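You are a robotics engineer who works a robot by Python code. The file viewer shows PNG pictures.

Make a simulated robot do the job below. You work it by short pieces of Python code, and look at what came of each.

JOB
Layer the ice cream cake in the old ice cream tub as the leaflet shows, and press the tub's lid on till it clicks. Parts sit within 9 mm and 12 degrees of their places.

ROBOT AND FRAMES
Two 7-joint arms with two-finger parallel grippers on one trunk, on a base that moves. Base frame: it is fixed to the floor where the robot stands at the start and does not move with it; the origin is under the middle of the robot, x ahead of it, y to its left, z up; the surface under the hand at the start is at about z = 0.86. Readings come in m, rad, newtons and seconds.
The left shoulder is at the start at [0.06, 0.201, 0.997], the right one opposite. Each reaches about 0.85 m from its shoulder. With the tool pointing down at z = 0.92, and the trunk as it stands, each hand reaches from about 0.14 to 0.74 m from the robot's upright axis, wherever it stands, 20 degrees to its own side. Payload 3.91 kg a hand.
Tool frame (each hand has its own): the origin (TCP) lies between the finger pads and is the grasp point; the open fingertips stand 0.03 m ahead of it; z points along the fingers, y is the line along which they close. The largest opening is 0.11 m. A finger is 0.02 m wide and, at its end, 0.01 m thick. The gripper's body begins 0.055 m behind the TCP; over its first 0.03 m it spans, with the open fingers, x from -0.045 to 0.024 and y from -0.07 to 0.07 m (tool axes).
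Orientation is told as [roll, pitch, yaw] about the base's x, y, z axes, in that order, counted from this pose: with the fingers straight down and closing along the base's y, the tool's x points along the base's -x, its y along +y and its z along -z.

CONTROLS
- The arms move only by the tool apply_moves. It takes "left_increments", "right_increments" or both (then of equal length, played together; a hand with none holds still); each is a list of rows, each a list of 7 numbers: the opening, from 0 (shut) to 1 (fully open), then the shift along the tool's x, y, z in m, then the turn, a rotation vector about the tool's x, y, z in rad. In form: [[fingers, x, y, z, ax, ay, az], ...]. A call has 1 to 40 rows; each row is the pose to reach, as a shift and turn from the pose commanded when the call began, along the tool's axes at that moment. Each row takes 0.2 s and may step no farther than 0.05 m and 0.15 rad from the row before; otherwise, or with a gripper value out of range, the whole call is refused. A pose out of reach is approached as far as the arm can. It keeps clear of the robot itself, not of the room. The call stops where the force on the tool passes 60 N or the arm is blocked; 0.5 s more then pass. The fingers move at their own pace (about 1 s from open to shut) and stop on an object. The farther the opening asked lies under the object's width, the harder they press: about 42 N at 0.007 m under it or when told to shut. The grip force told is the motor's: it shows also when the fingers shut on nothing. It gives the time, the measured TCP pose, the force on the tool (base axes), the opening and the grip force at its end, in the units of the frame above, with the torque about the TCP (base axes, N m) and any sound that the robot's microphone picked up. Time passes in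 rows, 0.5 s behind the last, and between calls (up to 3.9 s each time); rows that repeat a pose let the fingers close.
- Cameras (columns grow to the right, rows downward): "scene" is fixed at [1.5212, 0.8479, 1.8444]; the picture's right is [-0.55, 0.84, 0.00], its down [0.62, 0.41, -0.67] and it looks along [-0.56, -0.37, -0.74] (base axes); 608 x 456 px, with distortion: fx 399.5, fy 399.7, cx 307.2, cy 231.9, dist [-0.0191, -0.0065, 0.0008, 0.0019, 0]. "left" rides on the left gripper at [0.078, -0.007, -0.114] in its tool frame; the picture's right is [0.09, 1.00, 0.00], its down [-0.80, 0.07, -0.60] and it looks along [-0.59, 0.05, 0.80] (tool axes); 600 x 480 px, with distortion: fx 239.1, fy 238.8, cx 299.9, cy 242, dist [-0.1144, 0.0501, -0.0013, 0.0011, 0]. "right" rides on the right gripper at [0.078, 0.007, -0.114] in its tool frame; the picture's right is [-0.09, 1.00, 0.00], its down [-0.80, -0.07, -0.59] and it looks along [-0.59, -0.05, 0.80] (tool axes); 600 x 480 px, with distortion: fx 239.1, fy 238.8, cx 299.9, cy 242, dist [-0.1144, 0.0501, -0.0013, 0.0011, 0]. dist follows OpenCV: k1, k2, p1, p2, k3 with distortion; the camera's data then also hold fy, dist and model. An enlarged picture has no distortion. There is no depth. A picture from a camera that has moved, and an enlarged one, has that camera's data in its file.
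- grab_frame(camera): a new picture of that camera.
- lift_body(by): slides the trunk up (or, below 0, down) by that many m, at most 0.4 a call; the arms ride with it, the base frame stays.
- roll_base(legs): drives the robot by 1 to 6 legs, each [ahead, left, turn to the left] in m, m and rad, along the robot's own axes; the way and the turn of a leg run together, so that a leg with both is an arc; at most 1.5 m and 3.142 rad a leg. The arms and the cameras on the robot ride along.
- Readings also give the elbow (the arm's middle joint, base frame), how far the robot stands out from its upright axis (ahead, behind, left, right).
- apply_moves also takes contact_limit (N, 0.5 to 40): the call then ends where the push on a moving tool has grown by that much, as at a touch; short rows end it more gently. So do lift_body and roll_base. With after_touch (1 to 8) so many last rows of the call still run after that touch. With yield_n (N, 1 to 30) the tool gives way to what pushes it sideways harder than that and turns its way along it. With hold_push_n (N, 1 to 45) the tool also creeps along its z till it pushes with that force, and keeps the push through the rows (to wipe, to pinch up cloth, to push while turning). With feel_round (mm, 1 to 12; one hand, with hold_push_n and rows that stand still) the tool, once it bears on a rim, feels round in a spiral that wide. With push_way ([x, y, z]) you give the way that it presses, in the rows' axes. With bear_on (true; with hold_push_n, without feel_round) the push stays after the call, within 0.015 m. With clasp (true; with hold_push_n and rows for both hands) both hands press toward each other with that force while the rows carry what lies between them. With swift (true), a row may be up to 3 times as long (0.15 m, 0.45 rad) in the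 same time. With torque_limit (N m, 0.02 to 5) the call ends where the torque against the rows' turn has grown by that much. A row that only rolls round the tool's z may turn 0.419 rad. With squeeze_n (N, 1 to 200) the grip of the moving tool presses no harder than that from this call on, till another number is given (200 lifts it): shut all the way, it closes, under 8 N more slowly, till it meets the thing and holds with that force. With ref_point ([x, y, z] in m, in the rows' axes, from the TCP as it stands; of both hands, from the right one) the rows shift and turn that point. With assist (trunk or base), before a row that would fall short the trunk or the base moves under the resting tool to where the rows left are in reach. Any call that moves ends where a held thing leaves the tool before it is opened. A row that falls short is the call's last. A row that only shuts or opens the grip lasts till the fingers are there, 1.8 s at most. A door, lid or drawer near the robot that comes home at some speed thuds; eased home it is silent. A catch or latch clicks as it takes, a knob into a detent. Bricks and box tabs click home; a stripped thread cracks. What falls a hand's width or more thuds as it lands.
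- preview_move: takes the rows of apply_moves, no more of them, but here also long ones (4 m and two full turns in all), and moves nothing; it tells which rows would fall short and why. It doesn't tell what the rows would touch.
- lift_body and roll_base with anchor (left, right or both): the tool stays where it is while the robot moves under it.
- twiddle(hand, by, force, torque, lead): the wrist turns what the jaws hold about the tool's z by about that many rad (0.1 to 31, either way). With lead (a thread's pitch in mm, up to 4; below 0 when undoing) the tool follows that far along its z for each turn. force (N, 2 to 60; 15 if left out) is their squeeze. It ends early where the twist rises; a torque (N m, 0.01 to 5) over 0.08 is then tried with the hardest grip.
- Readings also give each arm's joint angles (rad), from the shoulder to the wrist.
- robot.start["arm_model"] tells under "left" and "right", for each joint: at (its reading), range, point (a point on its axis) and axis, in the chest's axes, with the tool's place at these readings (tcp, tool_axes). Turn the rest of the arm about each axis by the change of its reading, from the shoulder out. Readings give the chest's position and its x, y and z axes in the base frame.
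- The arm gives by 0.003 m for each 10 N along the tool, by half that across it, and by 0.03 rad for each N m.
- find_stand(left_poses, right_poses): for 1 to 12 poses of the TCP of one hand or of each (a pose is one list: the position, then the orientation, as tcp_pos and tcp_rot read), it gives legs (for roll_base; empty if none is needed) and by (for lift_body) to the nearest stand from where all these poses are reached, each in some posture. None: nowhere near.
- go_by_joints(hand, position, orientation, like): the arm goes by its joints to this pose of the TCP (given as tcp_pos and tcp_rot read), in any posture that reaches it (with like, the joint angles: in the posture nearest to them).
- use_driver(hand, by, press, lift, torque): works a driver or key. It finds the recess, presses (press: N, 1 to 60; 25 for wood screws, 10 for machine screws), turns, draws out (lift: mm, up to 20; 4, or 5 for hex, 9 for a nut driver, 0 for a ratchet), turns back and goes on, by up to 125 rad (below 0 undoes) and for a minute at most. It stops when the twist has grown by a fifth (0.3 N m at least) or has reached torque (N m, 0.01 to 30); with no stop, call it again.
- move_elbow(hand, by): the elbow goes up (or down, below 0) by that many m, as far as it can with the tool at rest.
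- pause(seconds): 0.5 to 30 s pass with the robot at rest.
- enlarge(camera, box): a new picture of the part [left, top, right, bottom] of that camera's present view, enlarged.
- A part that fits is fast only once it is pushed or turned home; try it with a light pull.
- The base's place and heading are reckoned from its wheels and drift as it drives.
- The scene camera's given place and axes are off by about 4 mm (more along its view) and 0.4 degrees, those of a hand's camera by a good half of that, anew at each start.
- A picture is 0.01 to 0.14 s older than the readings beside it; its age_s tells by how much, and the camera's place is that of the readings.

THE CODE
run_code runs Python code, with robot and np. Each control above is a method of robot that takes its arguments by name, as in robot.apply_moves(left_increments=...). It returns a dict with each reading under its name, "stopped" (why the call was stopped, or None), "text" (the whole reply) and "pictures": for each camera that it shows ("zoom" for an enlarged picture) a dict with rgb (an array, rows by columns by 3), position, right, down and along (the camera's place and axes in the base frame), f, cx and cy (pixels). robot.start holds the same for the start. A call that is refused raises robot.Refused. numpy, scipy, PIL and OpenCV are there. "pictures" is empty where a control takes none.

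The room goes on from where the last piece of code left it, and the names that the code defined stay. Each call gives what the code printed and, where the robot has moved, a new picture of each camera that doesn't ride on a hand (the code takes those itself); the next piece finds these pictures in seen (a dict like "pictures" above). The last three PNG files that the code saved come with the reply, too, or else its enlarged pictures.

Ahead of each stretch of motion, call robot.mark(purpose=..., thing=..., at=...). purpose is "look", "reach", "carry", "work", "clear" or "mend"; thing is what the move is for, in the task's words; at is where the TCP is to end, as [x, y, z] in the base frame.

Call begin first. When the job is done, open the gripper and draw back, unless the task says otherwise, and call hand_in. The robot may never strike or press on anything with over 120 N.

Request:
begin()

```text
The code runs in /workdir/runs/start0.
t: 0.0
left_tcp_pos: [0.309, 0.0094, 1.1976]
left_tcp_rot: [-0.002, 0.003, 0.001]
left_force: [0.9, 0.8, -0.4]
left_wrist_torque: [0.02, 0.01, -0.01]
left_width: 0.1101
left_grasp_force: 0.0
left_joint angles: [-1.122, 0.284, -0.283, 1.323, -0.157, 1.805, 0.822]
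left_elbow: [0.1005, 0.234, 1.3318]
right_tcp_pos: [0.332, -0.2964, 1.1328]
right_tcp_rot: [0.0, 0.002, 0.001]
right_force: [0.8, -0.3, 0.1]
right_wrist_torque: [-0.05, -0.02, 0.01]
right_width: 0.1101
right_grasp_force: 0.0
right_joint angles: [0.291, -0.122, 0.346, 1.63, -0.309, 1.642, 0.031]
right_elbow: [0.0217, -0.3041, 1.3177]
trunk travel left (down, up): [-0.441, 0.149]
robot x, y, heading: [-0.0009, 0.0008, 0.001]
stands out: [0.378, 0.287, 0.309, 0.366]
chest position: [0.0024, -0.001, 0.997]
chest axes: [[1.0, 0.0, -0.0009], [0.0, 1.0, 0.0006], [0.0009, -0.0006, 1.0]]
at 0 s; pictures: scene
```

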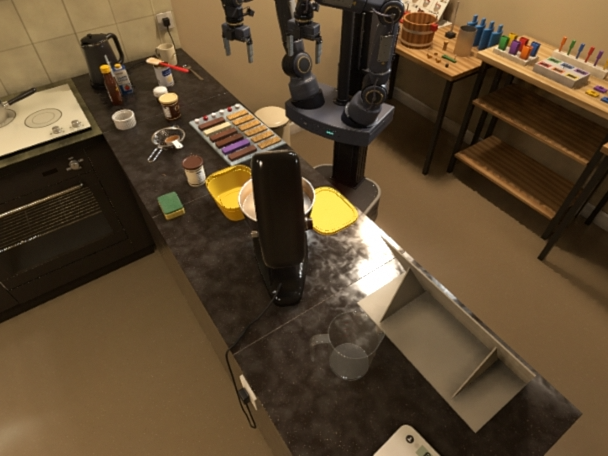

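```python
from PIL import Image
import json
def sv(p,name,scale=1):
    im=Image.fromarray(p['rgb'].astype(np.uint8))
    if scale!=1: im=im.resize((int(im.width*scale),int(im.height*scale)),Image.LANCZOS)
    im.save(name)
print(robot.start.keys())
L0=robot.grab_frame(camera='left'); R0=robot.grab_frame(camera='right')
print(L0['text']); print(L0['pictures'].keys())
print({k:v for k,v in L0['pictures']['left'].items() if k!='rgb'})
sv(L0['pictures']['left'],'l0.png',2); sv(R0['pictures']['right'],'r0.png',2)
Z=robot.enlarge(camera='scene',box=[160,80,380,245])
print({k:v for k,v in Z['pictures']['zoom'].items() if k!='rgb'},Z['pictures']['zoom']['rgb'].shape)
sv(Z['pictures']['zoom'],'z0.png',1.5)
```

```text
dict_keys(['stopped', 'text', 't', 'left_tcp_pos', 'left_tcp_rot', 'left_force', 'left_wrist_torque', 'left_width', 'left_grasp_force', 'left_joint angles', 'left_elbow', 'right_tcp_pos', 'right_tcp_rot', 'right_force', 'right_wrist_torque', 'right_width', 'right_grasp_force', 'right_joint angles', 'right_elbow', 'trunk travel left (down, up)', 'robot x, y, heading', 'stands out', 'chest position', 'chest axes', 'pictures', 'arm_model'])
taken
dict_keys(['left'])
{'position': array([0.231 , 0.0021, 1.3119]), 'right': array([-9.000e-02,  9.959e-01,  3.000e-04]), 'down': array([0.8022, 0.0724, 0.5926]), 'along': array([ 0.5902,  0.0536, -0.8055]), 'f': 239.1, 'cx': 299.9, 'cy': 242.0, 'fy': 238.8, 'dist': array([-0.1144,  0.0501, -0.0013,  0.0011,  0.    ]), 'model': 'radial', 'age_s': 0.041}
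{'position': array([1.5212, 0.8479, 1.8444]), 'right': array([-0.5488,  0.8359,  0.    ]), 'down': array([ 0.6194,  0.4067, -0.6715]), 'along': array([-0.5614, -0.3686, -0.741 ]), 'f': 1091.5, 'cx': 407.3, 'cy': 418.4, 'age_s': 0.072} (454, 608, 3)
at 0 s; pictures: l0.png, r0.png, z0.png
```

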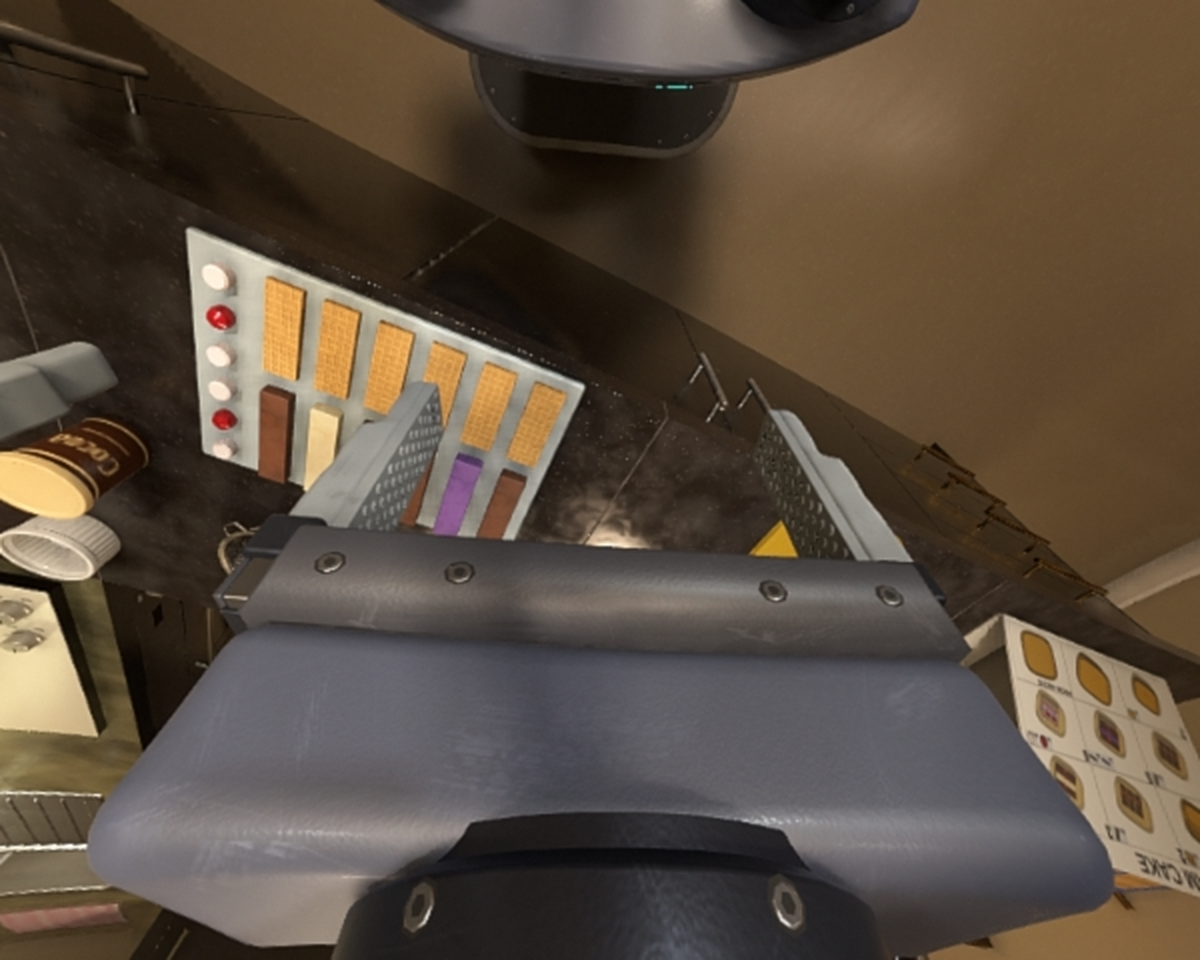

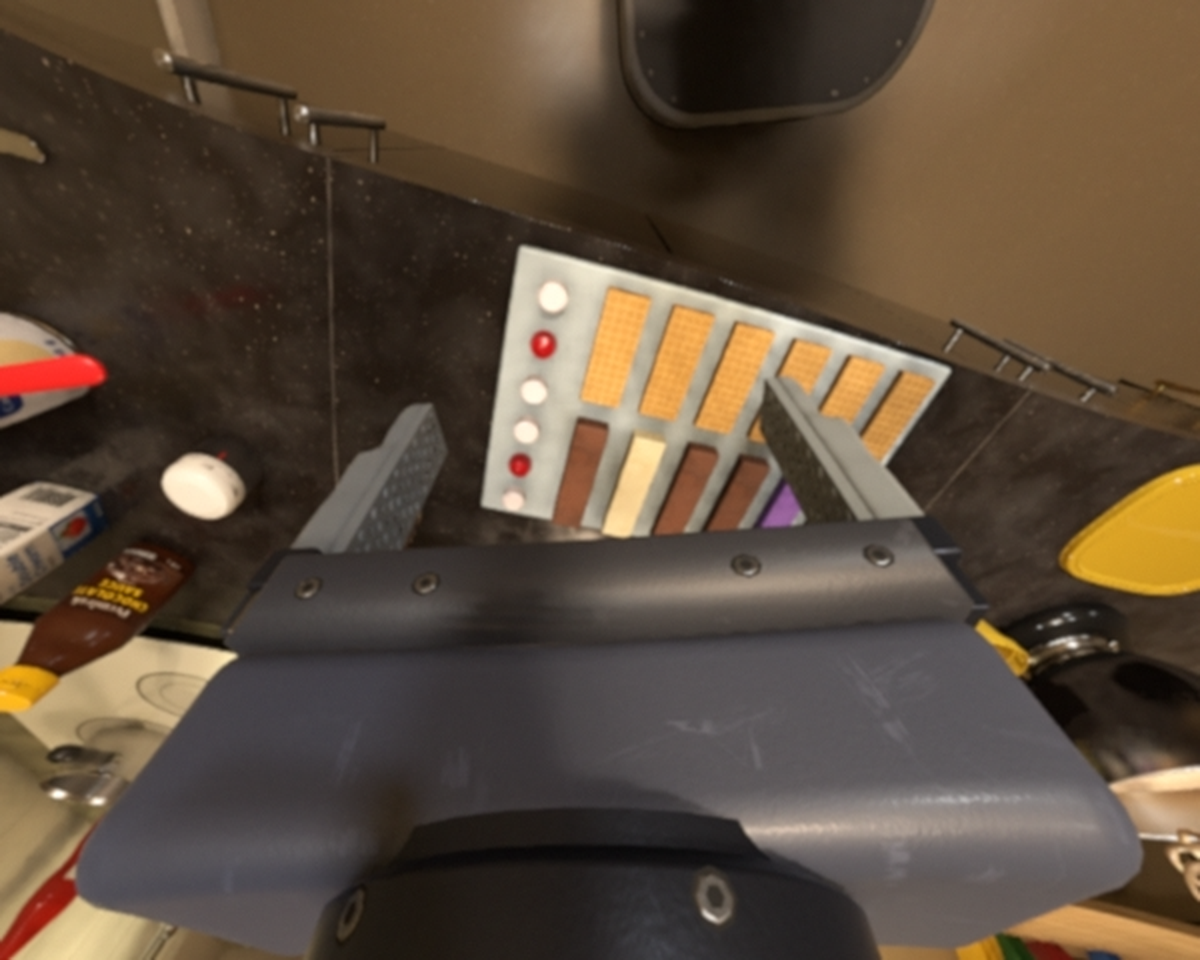

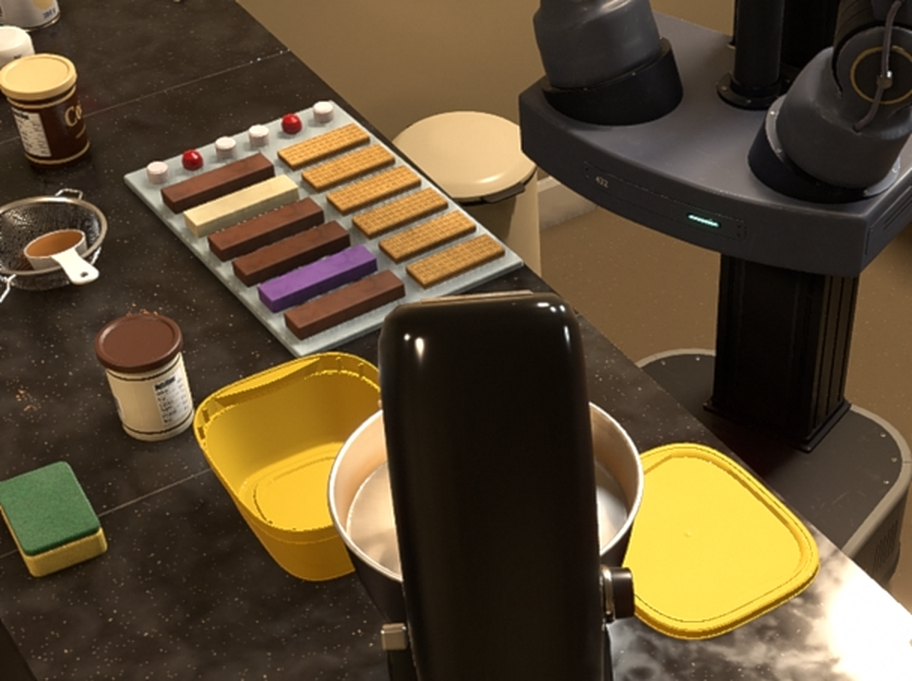

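```python
Z=robot.enlarge(camera='left',box=[480,295,600,455])
p=Z['pictures']['zoom'];print({k:v for k,v in p.items() if k!='rgb'},p['rgb'].shape)
Image.fromarray(p['rgb']).rotate(180).resize((p['rgb'].shape[1]*2,p['rgb'].shape[0]*2),Image.LANCZOS).save('a.png')
Z=robot.enlarge(camera='scene',box=[330,220,560,440])
sv(Z['pictures']['zoom'],'b.png',1.5)
sv(robot.start['pictures']['scene'],'c.png',2)
```

```text
{'position': array([0.231 , 0.0021, 1.3119]), 'right': array([-9.000e-02,  9.959e-01,  3.000e-04]), 'down': array([0.8022, 0.0724, 0.5926]), 'along': array([ 0.5902,  0.0536, -0.8055]), 'f': 669.7, 'cx': -311.5, 'cy': -157.2, 'age_s': 0.041} (479, 600, 3)
at 0 s; pictures: a.png, b.png, c.png
```

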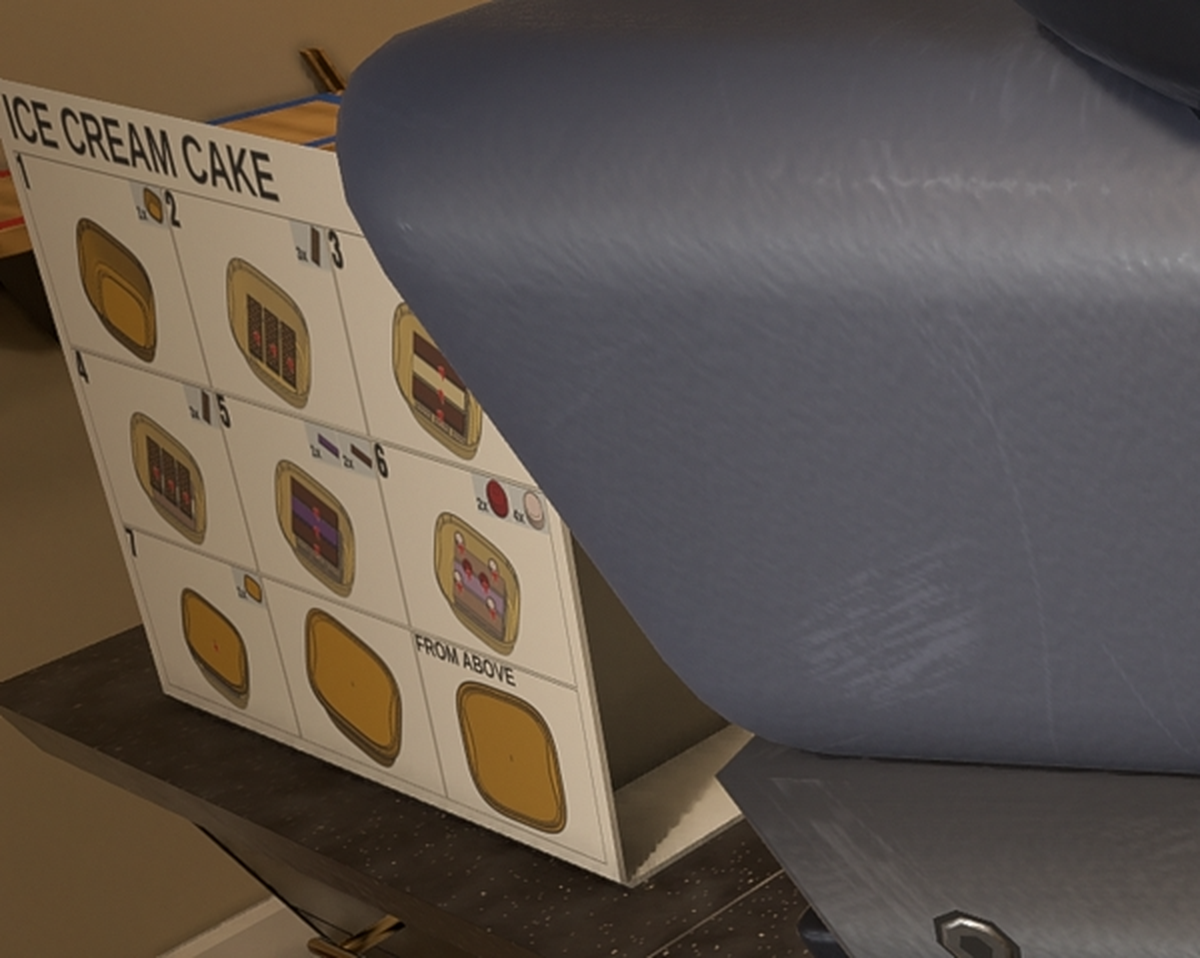

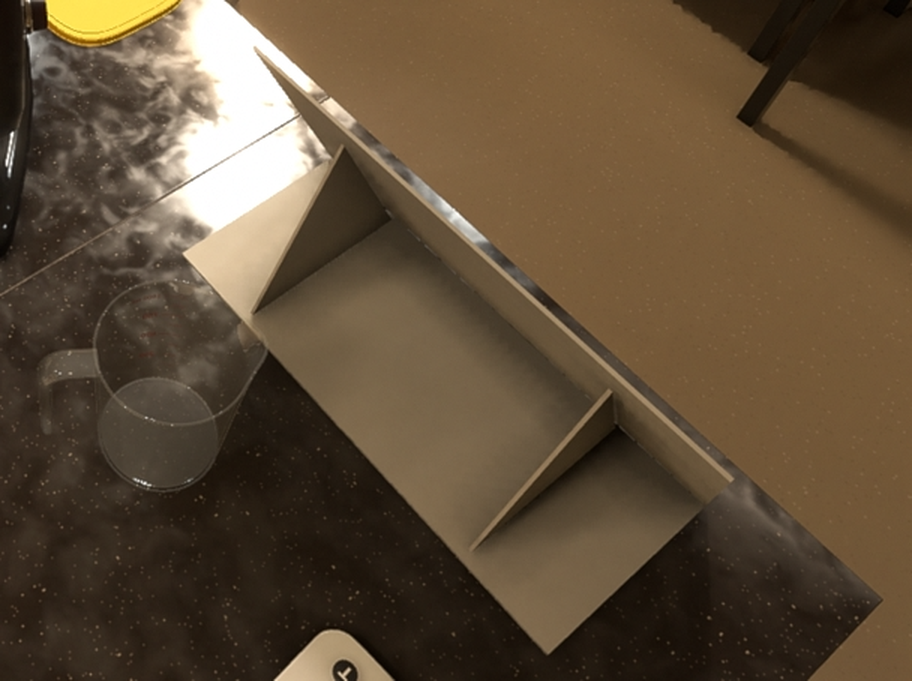

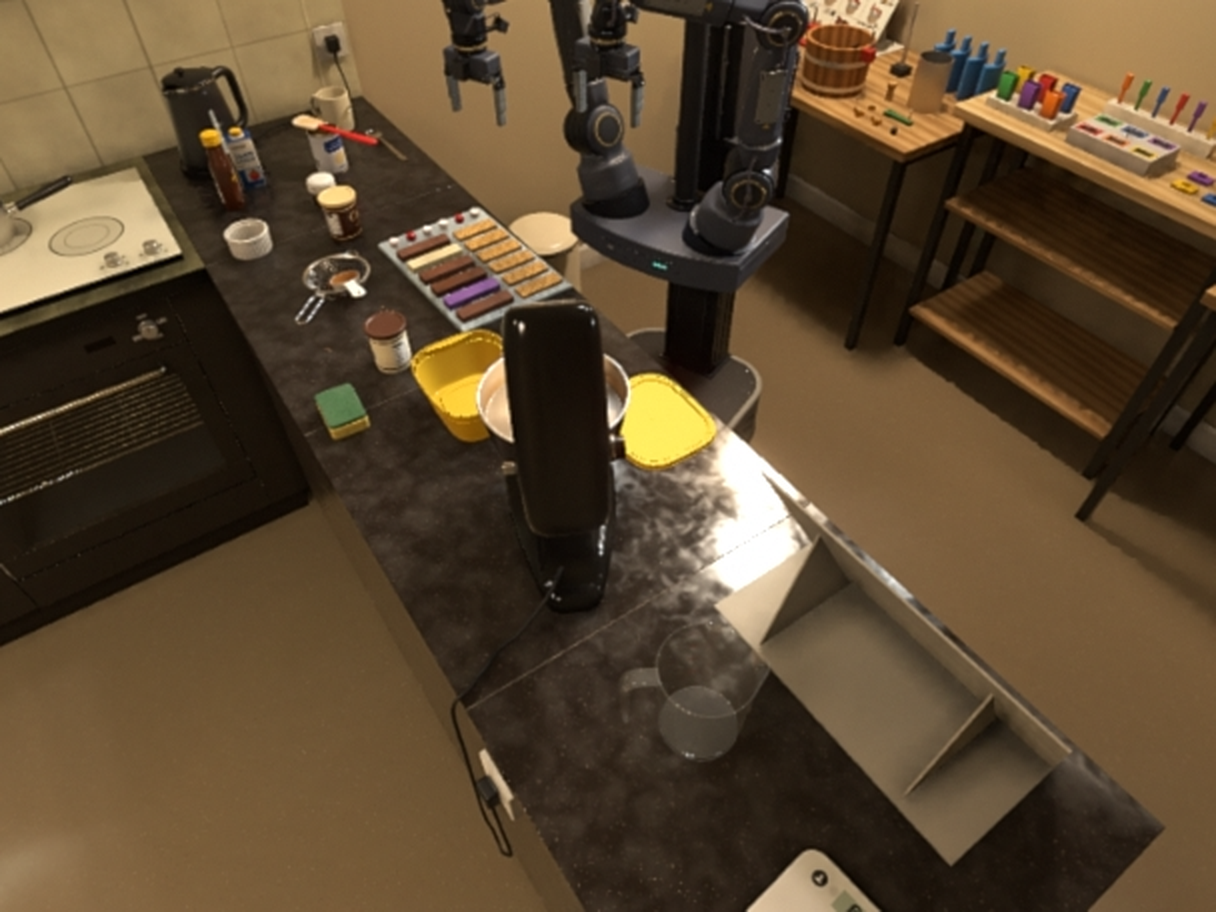

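```python
import cv2
from scipy.spatial.transform import Rotation as Rot, Slerp
def K_of(p):
    return np.array([[p['f'],0,p['cx']],[0,p.get('fy',p['f']),p['cy']],[0,0,1.]])
def dist_of(p): return np.array(p.get('dist',np.zeros(5)),float)
def Rc(p): return np.array([p['right'],p['down'],p['along']],float)
def ray(p,uv):
    uv=np.array(uv,float).reshape(-1,1,2)
    n=cv2.undistortPointsIter(uv,K_of(p),dist_of(p),None,None,(3,100,1e-9)).reshape(-1,2)
    d=np.c_[n,np.ones(len(n))]@Rc(p)
    return d/np.linalg.norm(d,axis=1)[:,None]
def onz(p,uv,z):
    d=ray(p,uv);o=np.array(p['position'])
    t=(z-o[2])/d[:,2]
    return np.squeeze(o+d*t[:,None])
def proj(p,P):
    P=np.array(P,float).reshape(-1,3)
    c=(P-p['position'])@Rc(p).T
    x=c[:,0]/c[:,2];y=c[:,1]/c[:,2]
    k1,k2,p1,p2,k3=dist_of(p);r2=x*x+y*y
    s=1+k1*r2+k2*r2**2+k3*r2**3
    xd=x*s+2*p1*x*y+p2*(r2+2*x*x);yd=y*s+p1*(r2+2*y*y)+2*p2*x*y
    return np.c_[p['f']*xd+p['cx'],p.get('fy',p['f'])*yd+p['cy']]
def tri(obs):
    A=np.zeros((3,3));b=np.zeros(3);L=[]
    for p,uv in obs:
        d=ray(p,uv)[0];o=np.array(p['position']);M=np.eye(3)-np.outer(d,d);A+=M;b+=M@o;L.append((M,o))
    X=np.linalg.solve(A,b)
    return X,[float(np.linalg.norm(M@(X-o))) for M,o in L]
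def zoom(cam,box):
    return robot.enlarge(camera=cam,box=[int(round(b)) for b in box])['pictures']['zoom']
def rectify(p,O,U,V,nu,nv,res):
    uu,vv=np.meshgrid(np.arange(nu)*res,np.arange(nv)*res)
    P=np.array(O)+uu[...,None]*np.array(U)+vv[...,None]*np.array(V)
    q=proj(p,P.reshape(-1,3)).reshape(nv,nu,2).astype(np.float32)
    return cv2.remap(p['rgb'].astype(np.uint8),q[...,0],q[...,1],cv2.INTER_CUBIC)
np.set_printoptions(precision=4,suppress=True,linewidth=150)
S0=robot.start['pictures']['scene'];l0=L0['pictures']['left'];r0=R0['pictures']['right']
pz=p
def unrot(u,v): return [599.5-u/2,478.5-v/2]
print('leaflet bottom corners',onz(pz,[unrot(163,693),unrot(629,884)],0.86))
print('tri BR',onz(S0,[[359,302],[476,432]],0.86))
print('tray',onz(S0,np.array([[379,246],[483,208],[573,287],[462,329]])/2,0.865))
print(onz(l0,np.array([[204,456],[187,228],[585,384]])/2,0.865))
print(onz(r0,np.array([[482,505],[521,246],[951,368]])/2,0.865))
for i,b in enumerate([[510,345,560,395],[545,360,595,410],[520,378,590,425]]):
    z=zoom('left',b);print(z['f'],z['rgb'].shape)
    Image.fromarray(z['rgb']).rotate(180).resize((z['rgb'].shape[1]*2,z['rgb'].shape[0]*2),Image.LANCZOS).save(f'a{i}.png')
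```

```text
leaflet bottom corners [[0.9099 1.0869 0.86  ]
 [0.7601 0.6877 0.86  ]]
tri BR [[0.9207 0.6313 0.86  ]
 [1.0812 1.0224 0.86  ]]
tray [[ 0.5218 -0.4315  0.865 ]
 [ 0.2725 -0.3407  0.865 ]
 [ 0.413   0.0174  0.865 ]
 [ 0.6453 -0.0843  0.865 ]]
[[ 0.5602 -0.438   0.865 ]
 [ 0.3148 -0.3529  0.865 ]
 [ 0.4349  0.0056  0.865 ]]
[[ 0.5547 -0.4389  0.865 ]
 [ 0.3148 -0.3539  0.865 ]
 [ 0.4398  0.0039  0.865 ]]
2116.2 (479, 600, 3)
2106.1 (479, 600, 3)
2130.7 (479, 600, 3)
at 0 s; pictures: a0.png, a1.png, a2.png
```

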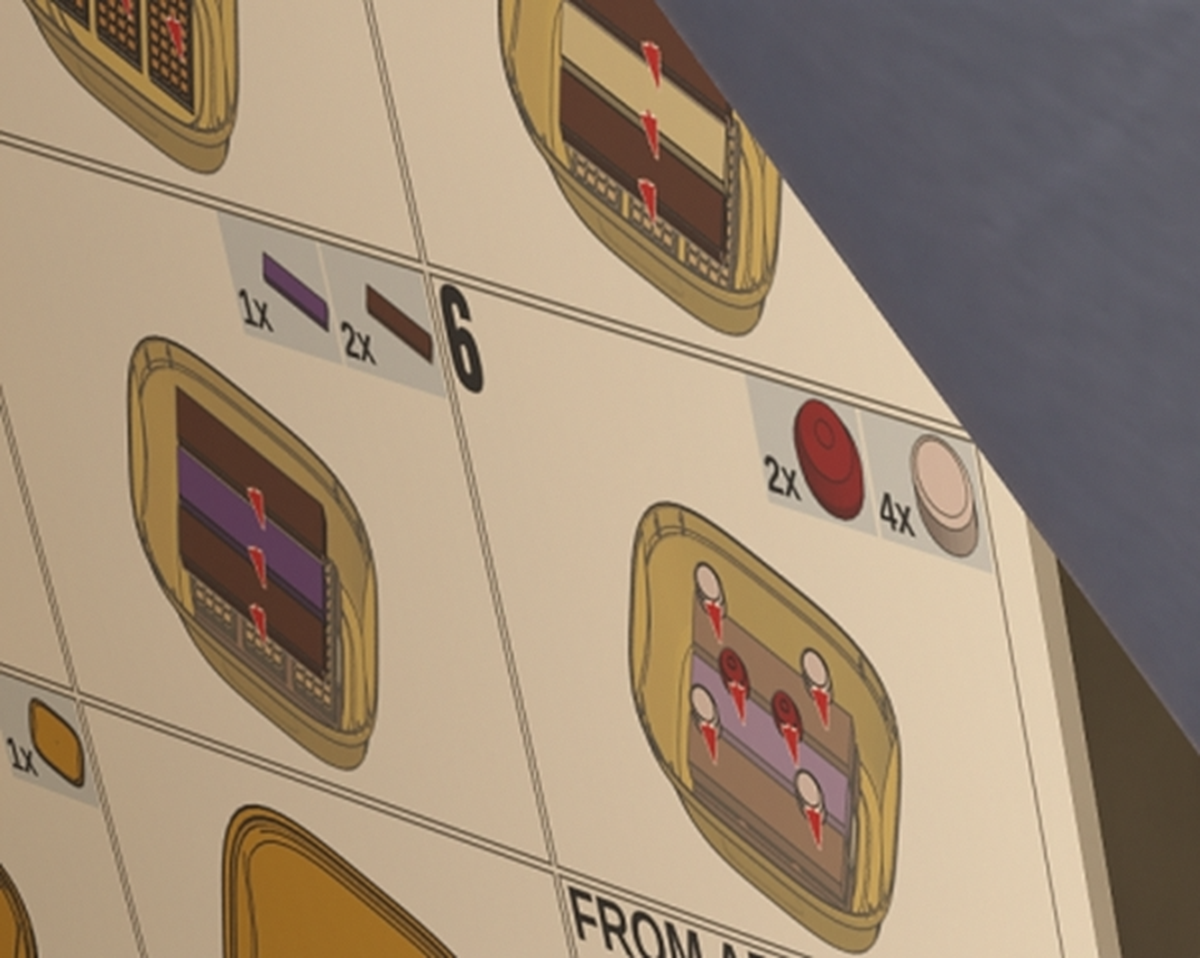

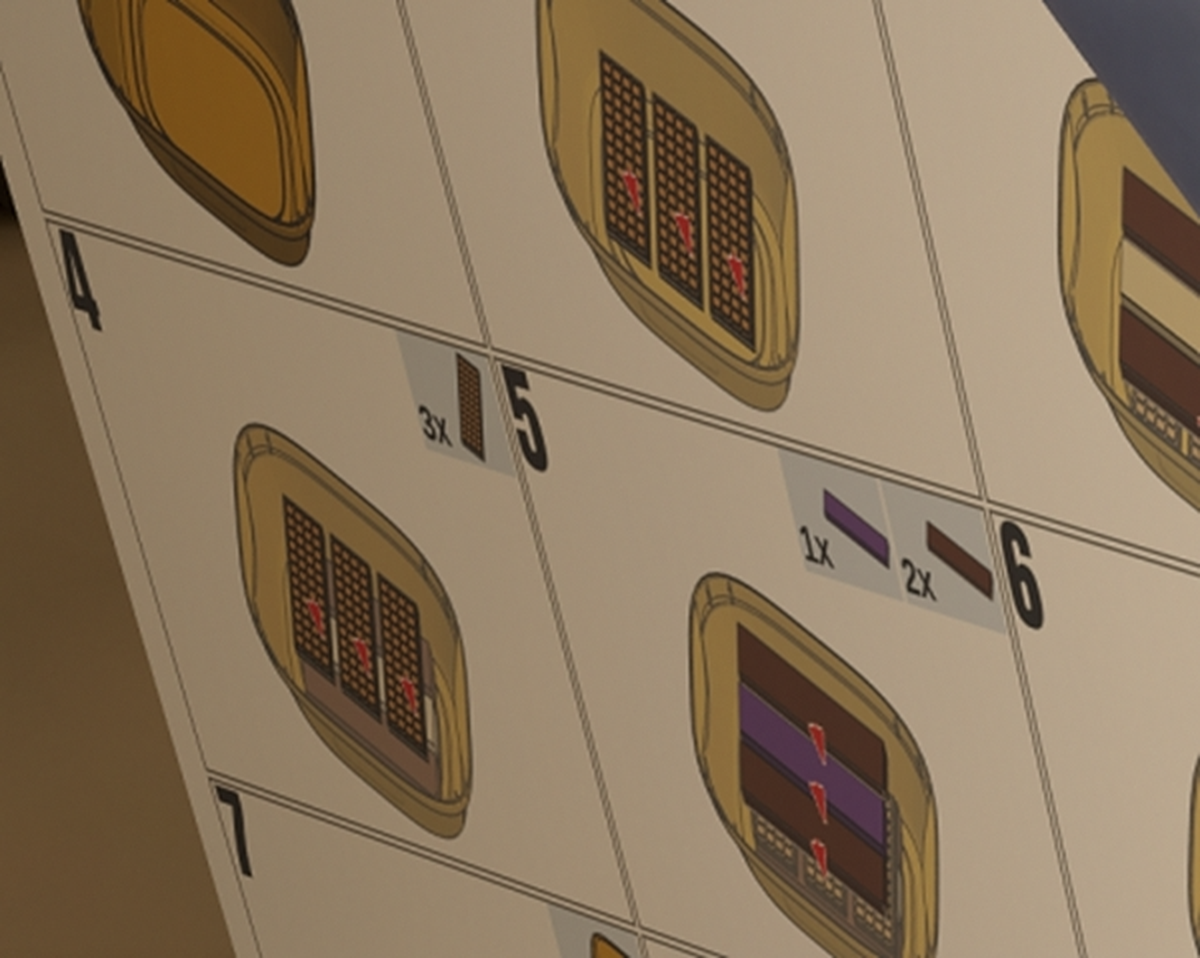

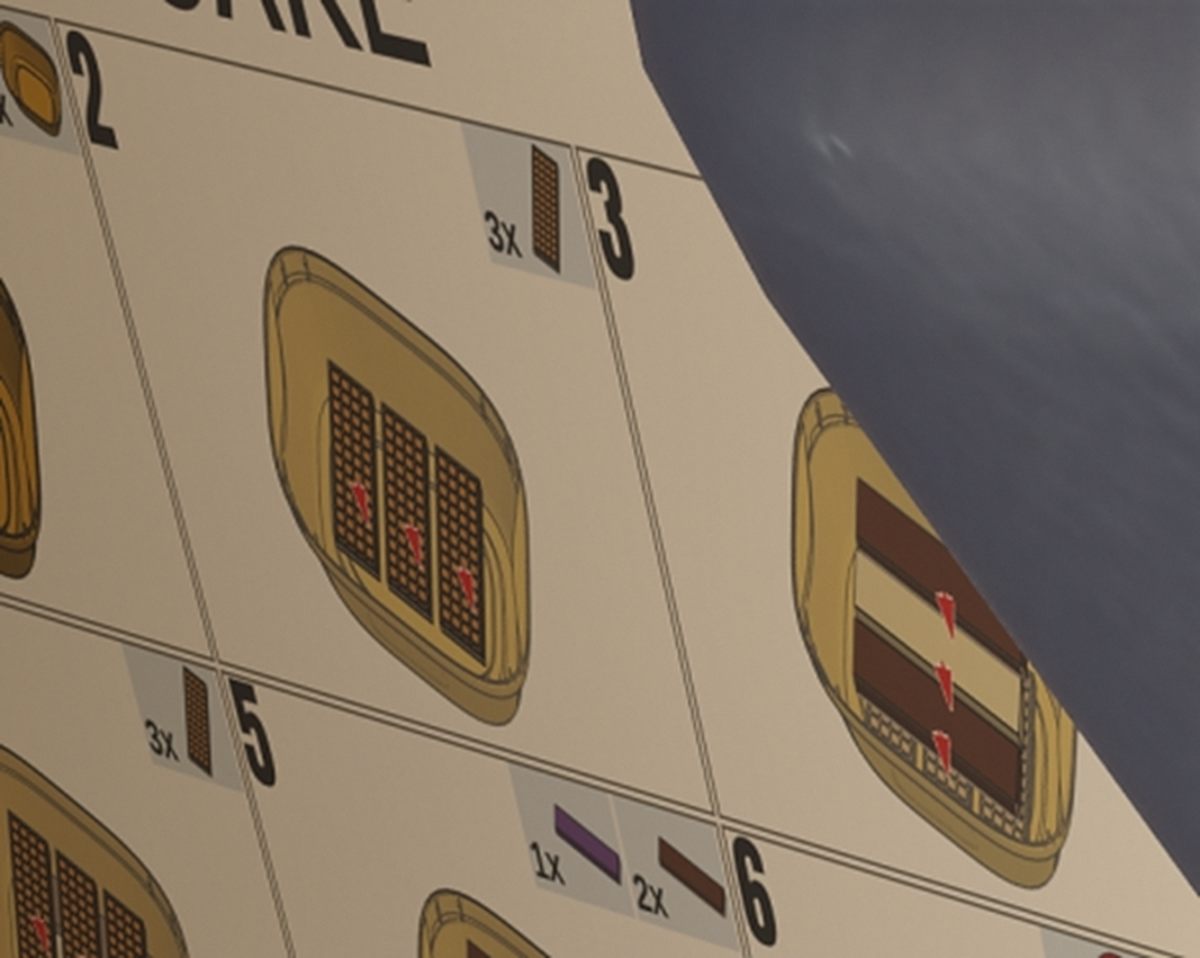

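```python
tiles=[]
for x0 in [490,520,550,570]:
    for y0 in [300,325,350,375,400,425]:
        try:
            tiles.append(zoom('left',[x0,y0,min(x0+45,600),y0+40]))
        except Exception as e: print(e)
print([round(t['f']) for t in tiles])
# grid crossings in first zoom (rotated x2 coords): frame corners
pts=np.array([unrot(14,151),unrot(170,685),unrot(607,865),unrot(546,491),unrot(211,390),unrot(414,629),unrot(375,440),unrot(257,573)])
d=ray(pz,pts)
BL,BR=onz(pz,[unrot(163,693),unrot(629,884)],0.86)
print(d)
n=(d@Rc(pz).T);n=n[:,:2]/n[:,2:]
g=np.array([[0,0],[0,3],[3,3],[3,1],[1,1],[2,2],[2,1],[1,2]],float)
H,_=cv2.findHomography(g,n)
print(cv2.perspectiveTransform(g[None],H)[0]-n)
h1,h2=H[:,0],H[:,1]
print('aspect',np.linalg.norm(h1)/np.linalg.norm(h2),'cos',h1@h2/np.linalg.norm(h1)/np.linalg.norm(h2))
asp=np.linalg.norm(h1)/np.linalg.norm(h2)
def leaf(g0,g1,px):
    W=int((g1[0]-g0[0])*px*asp);Hh=int((g1[1]-g0[1])*px)
    gx,gy=np.meshgrid(g0[0]+np.arange(W)/px/asp,g0[1]+np.arange(Hh)/px)
    nn=cv2.perspectiveTransform(np.stack([gx,gy],-1),H)
    out=np.zeros((Hh,W,3),np.uint8);best=np.zeros((Hh,W))
    for t in tiles:
        u=(nn[...,0]*t['f']+t['cx']).astype(np.float32);v=(nn[...,1]*t['f']+t['cy']).astype(np.float32)
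        h,w=t['rgb'].shape[:2]
        m=np.minimum(np.minimum(u,w-1-u),np.minimum(v,h-1-v))
        im=cv2.remap(t['rgb'],u,v,cv2.INTER_CUBIC)
        k=m>best;out[k]=im[k];best[k]=m[k]
    return out
Image.fromarray(leaf([-.1,-.4],[3.1,3.1],330)).save('leaf.png')
```

```text
[2640, 2640, 2651, 2645, 2645, 2667, 2656, 2640, 2624, 2619, 2635, 2661, 2635, 2619, 2604, 2614, 2624, 2661, 2672, 2672, 2677, 2705, 2750, 2814]
[[ 0.6073  0.7772 -0.1649]
 [ 0.5042  0.7975 -0.3313]
 [ 0.5434  0.7074 -0.4519]
 [ 0.6483  0.6968 -0.3068]
 [ 0.5951  0.7655 -0.2447]
 [ 0.5761  0.7429 -0.3409]
 [ 0.6202  0.7351 -0.2737]
 [ 0.5563  0.7728 -0.3055]]
[[ 0.0002  0.0003]
 [ 0.0011  0.    ]
 [-0.0007  0.0004]
 [-0.0009 -0.0008]
 [-0.0019 -0.0005]
 [ 0.0018  0.0003]
 [ 0.0026  0.001 ]
 [-0.0022 -0.0008]]
aspect 1.5347351745042745 cos -0.02008093391738435
at 0 s; pictures: leaf.png
```

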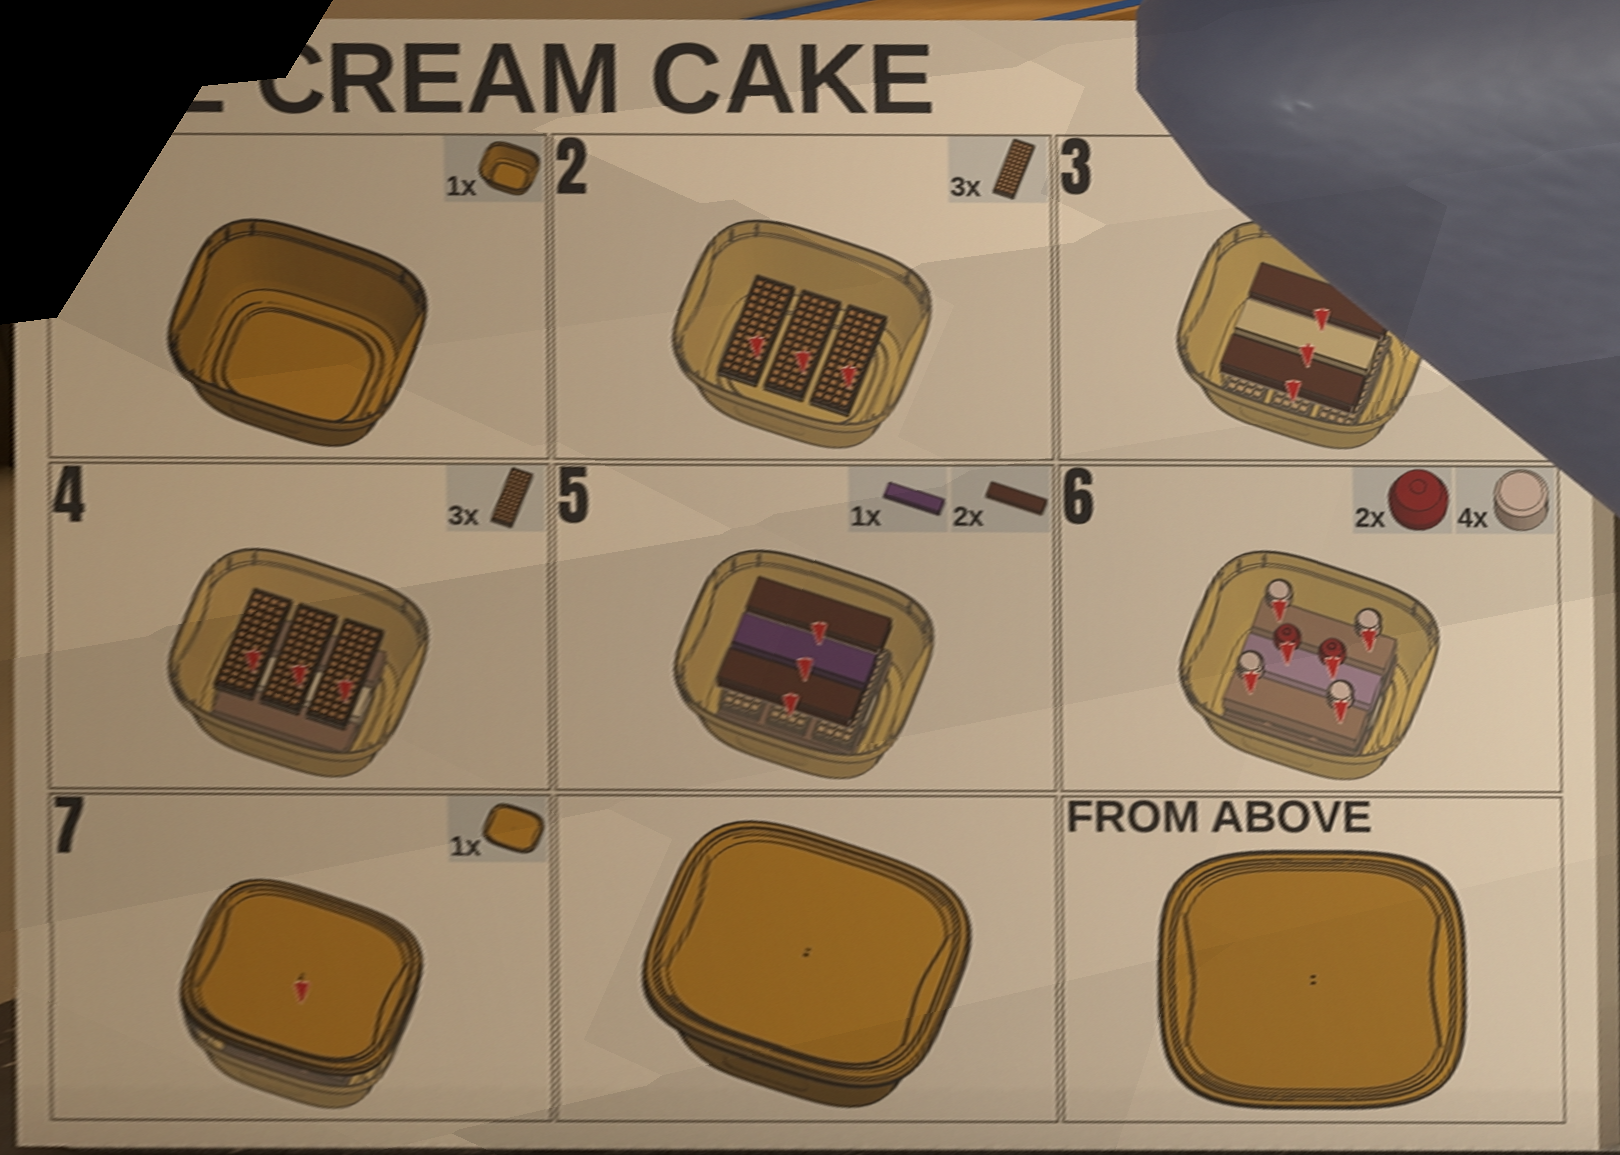

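```python
def panel(i,j): return leaf([i+.18,j+.2],[i+.82,j+1.0],1200)
P2=panel(1,0);P5=panel(1,1);P6=panel(2,1);P4=panel(0,1);P3=panel(2,0);P1=panel(0,0);P9=leaf([2.15,2.1],[2.85,3.0],1200)
Image.fromarray(P2).save('p2.png');Image.fromarray(P5).save('p5.png');Image.fromarray(P6).save('p6.png')
```

```text
at 0 s; pictures: p2.png, p5.png, p6.png
```

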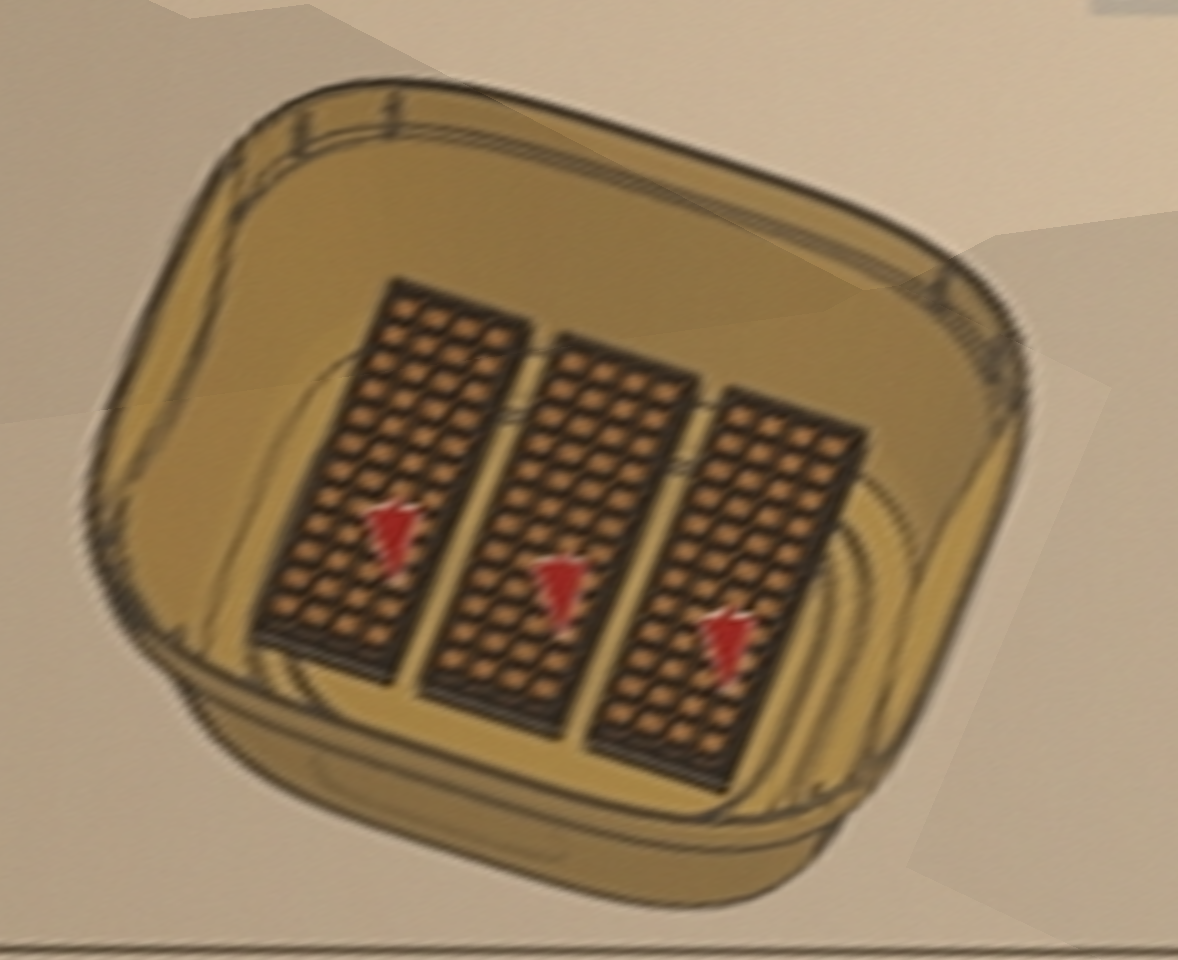

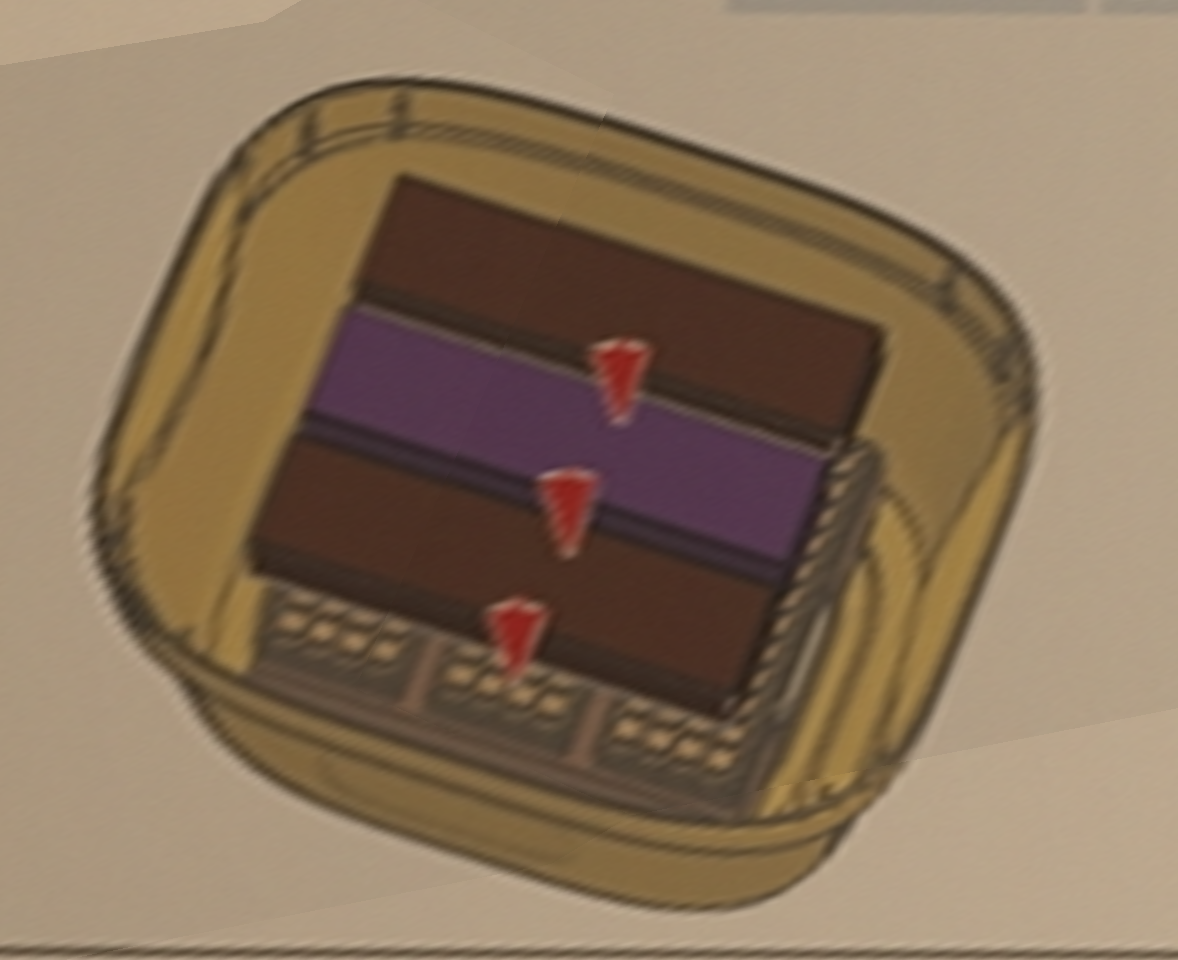

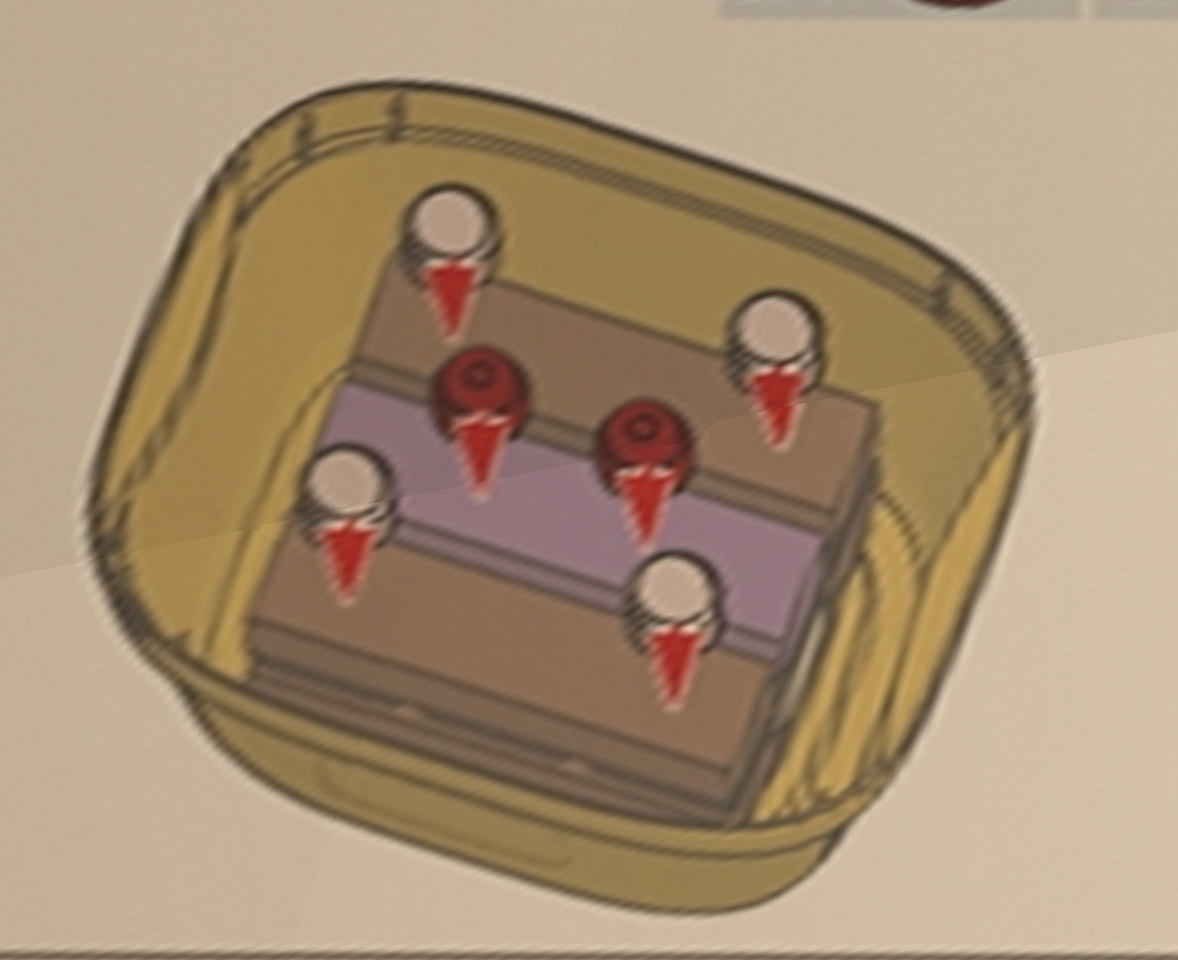

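```python
Image.fromarray(np.hstack([P3,P4])).save('p3.png');Image.fromarray(P1).save('p1.png');Image.fromarray(leaf([0.1,2.05],[2.9,3.0],450)).save('p9.png')
```

```text
at 0 s; pictures: p1.png, p9.png
```

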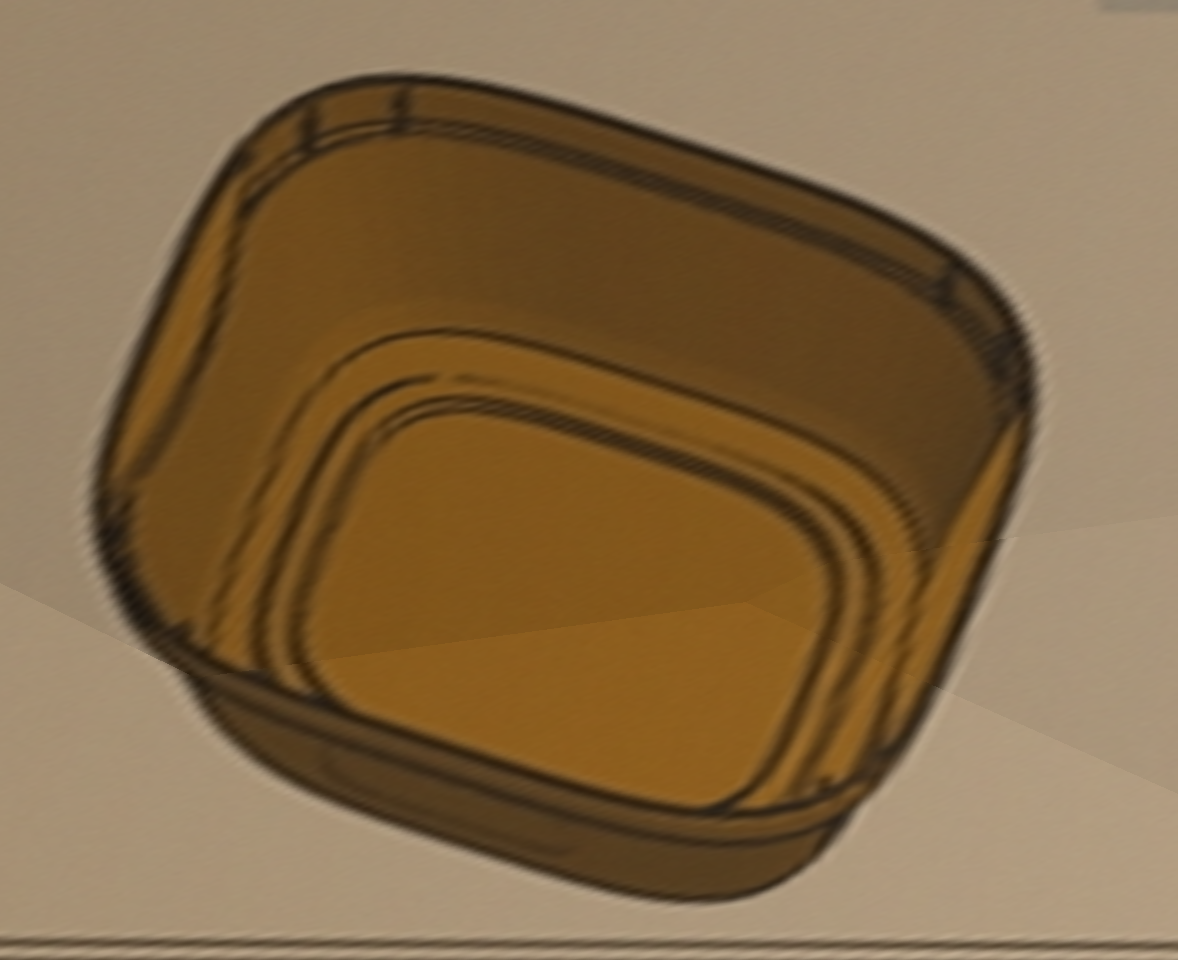

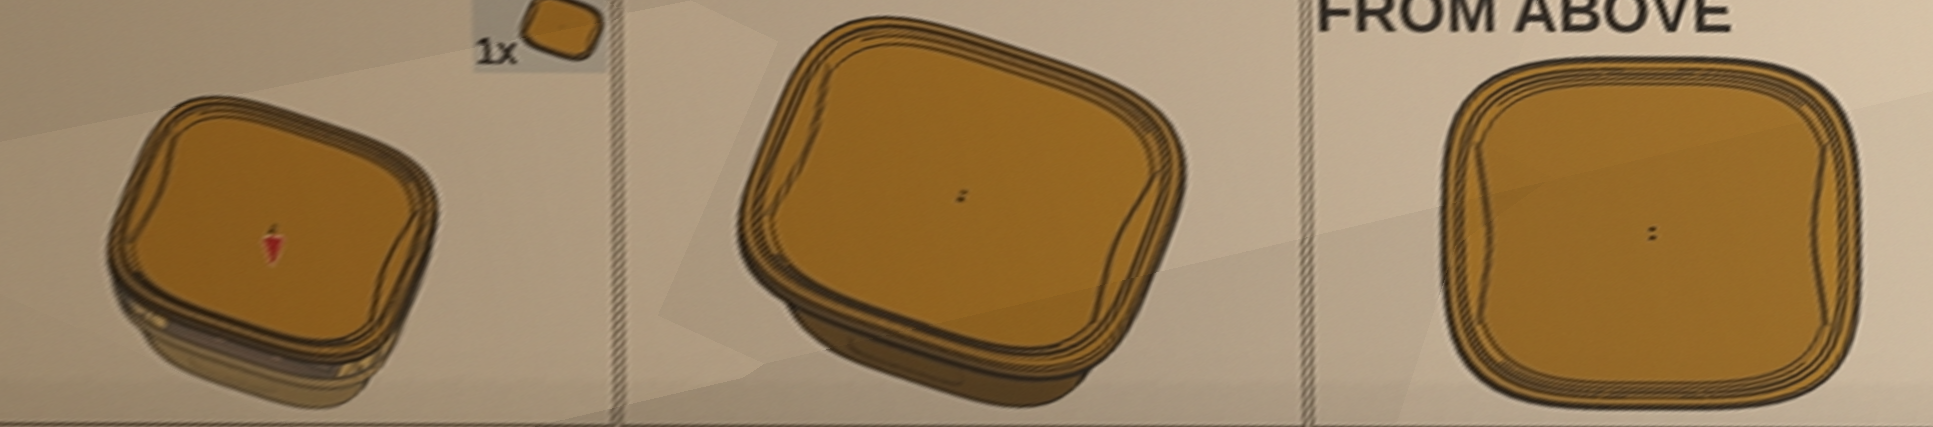

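```python
zt=zoom('scene',[198,158,278,228]);sv(zt,'zt.png',2)
zl=zoom('scene',[295,178,370,240]);sv(zl,'zl.png',2)
zy=zoom('scene',[185,95,292,172]);sv(zy,'zy.png',2)
```

```text
at 0 s; pictures: zt.png, zl.png, zy.png
```

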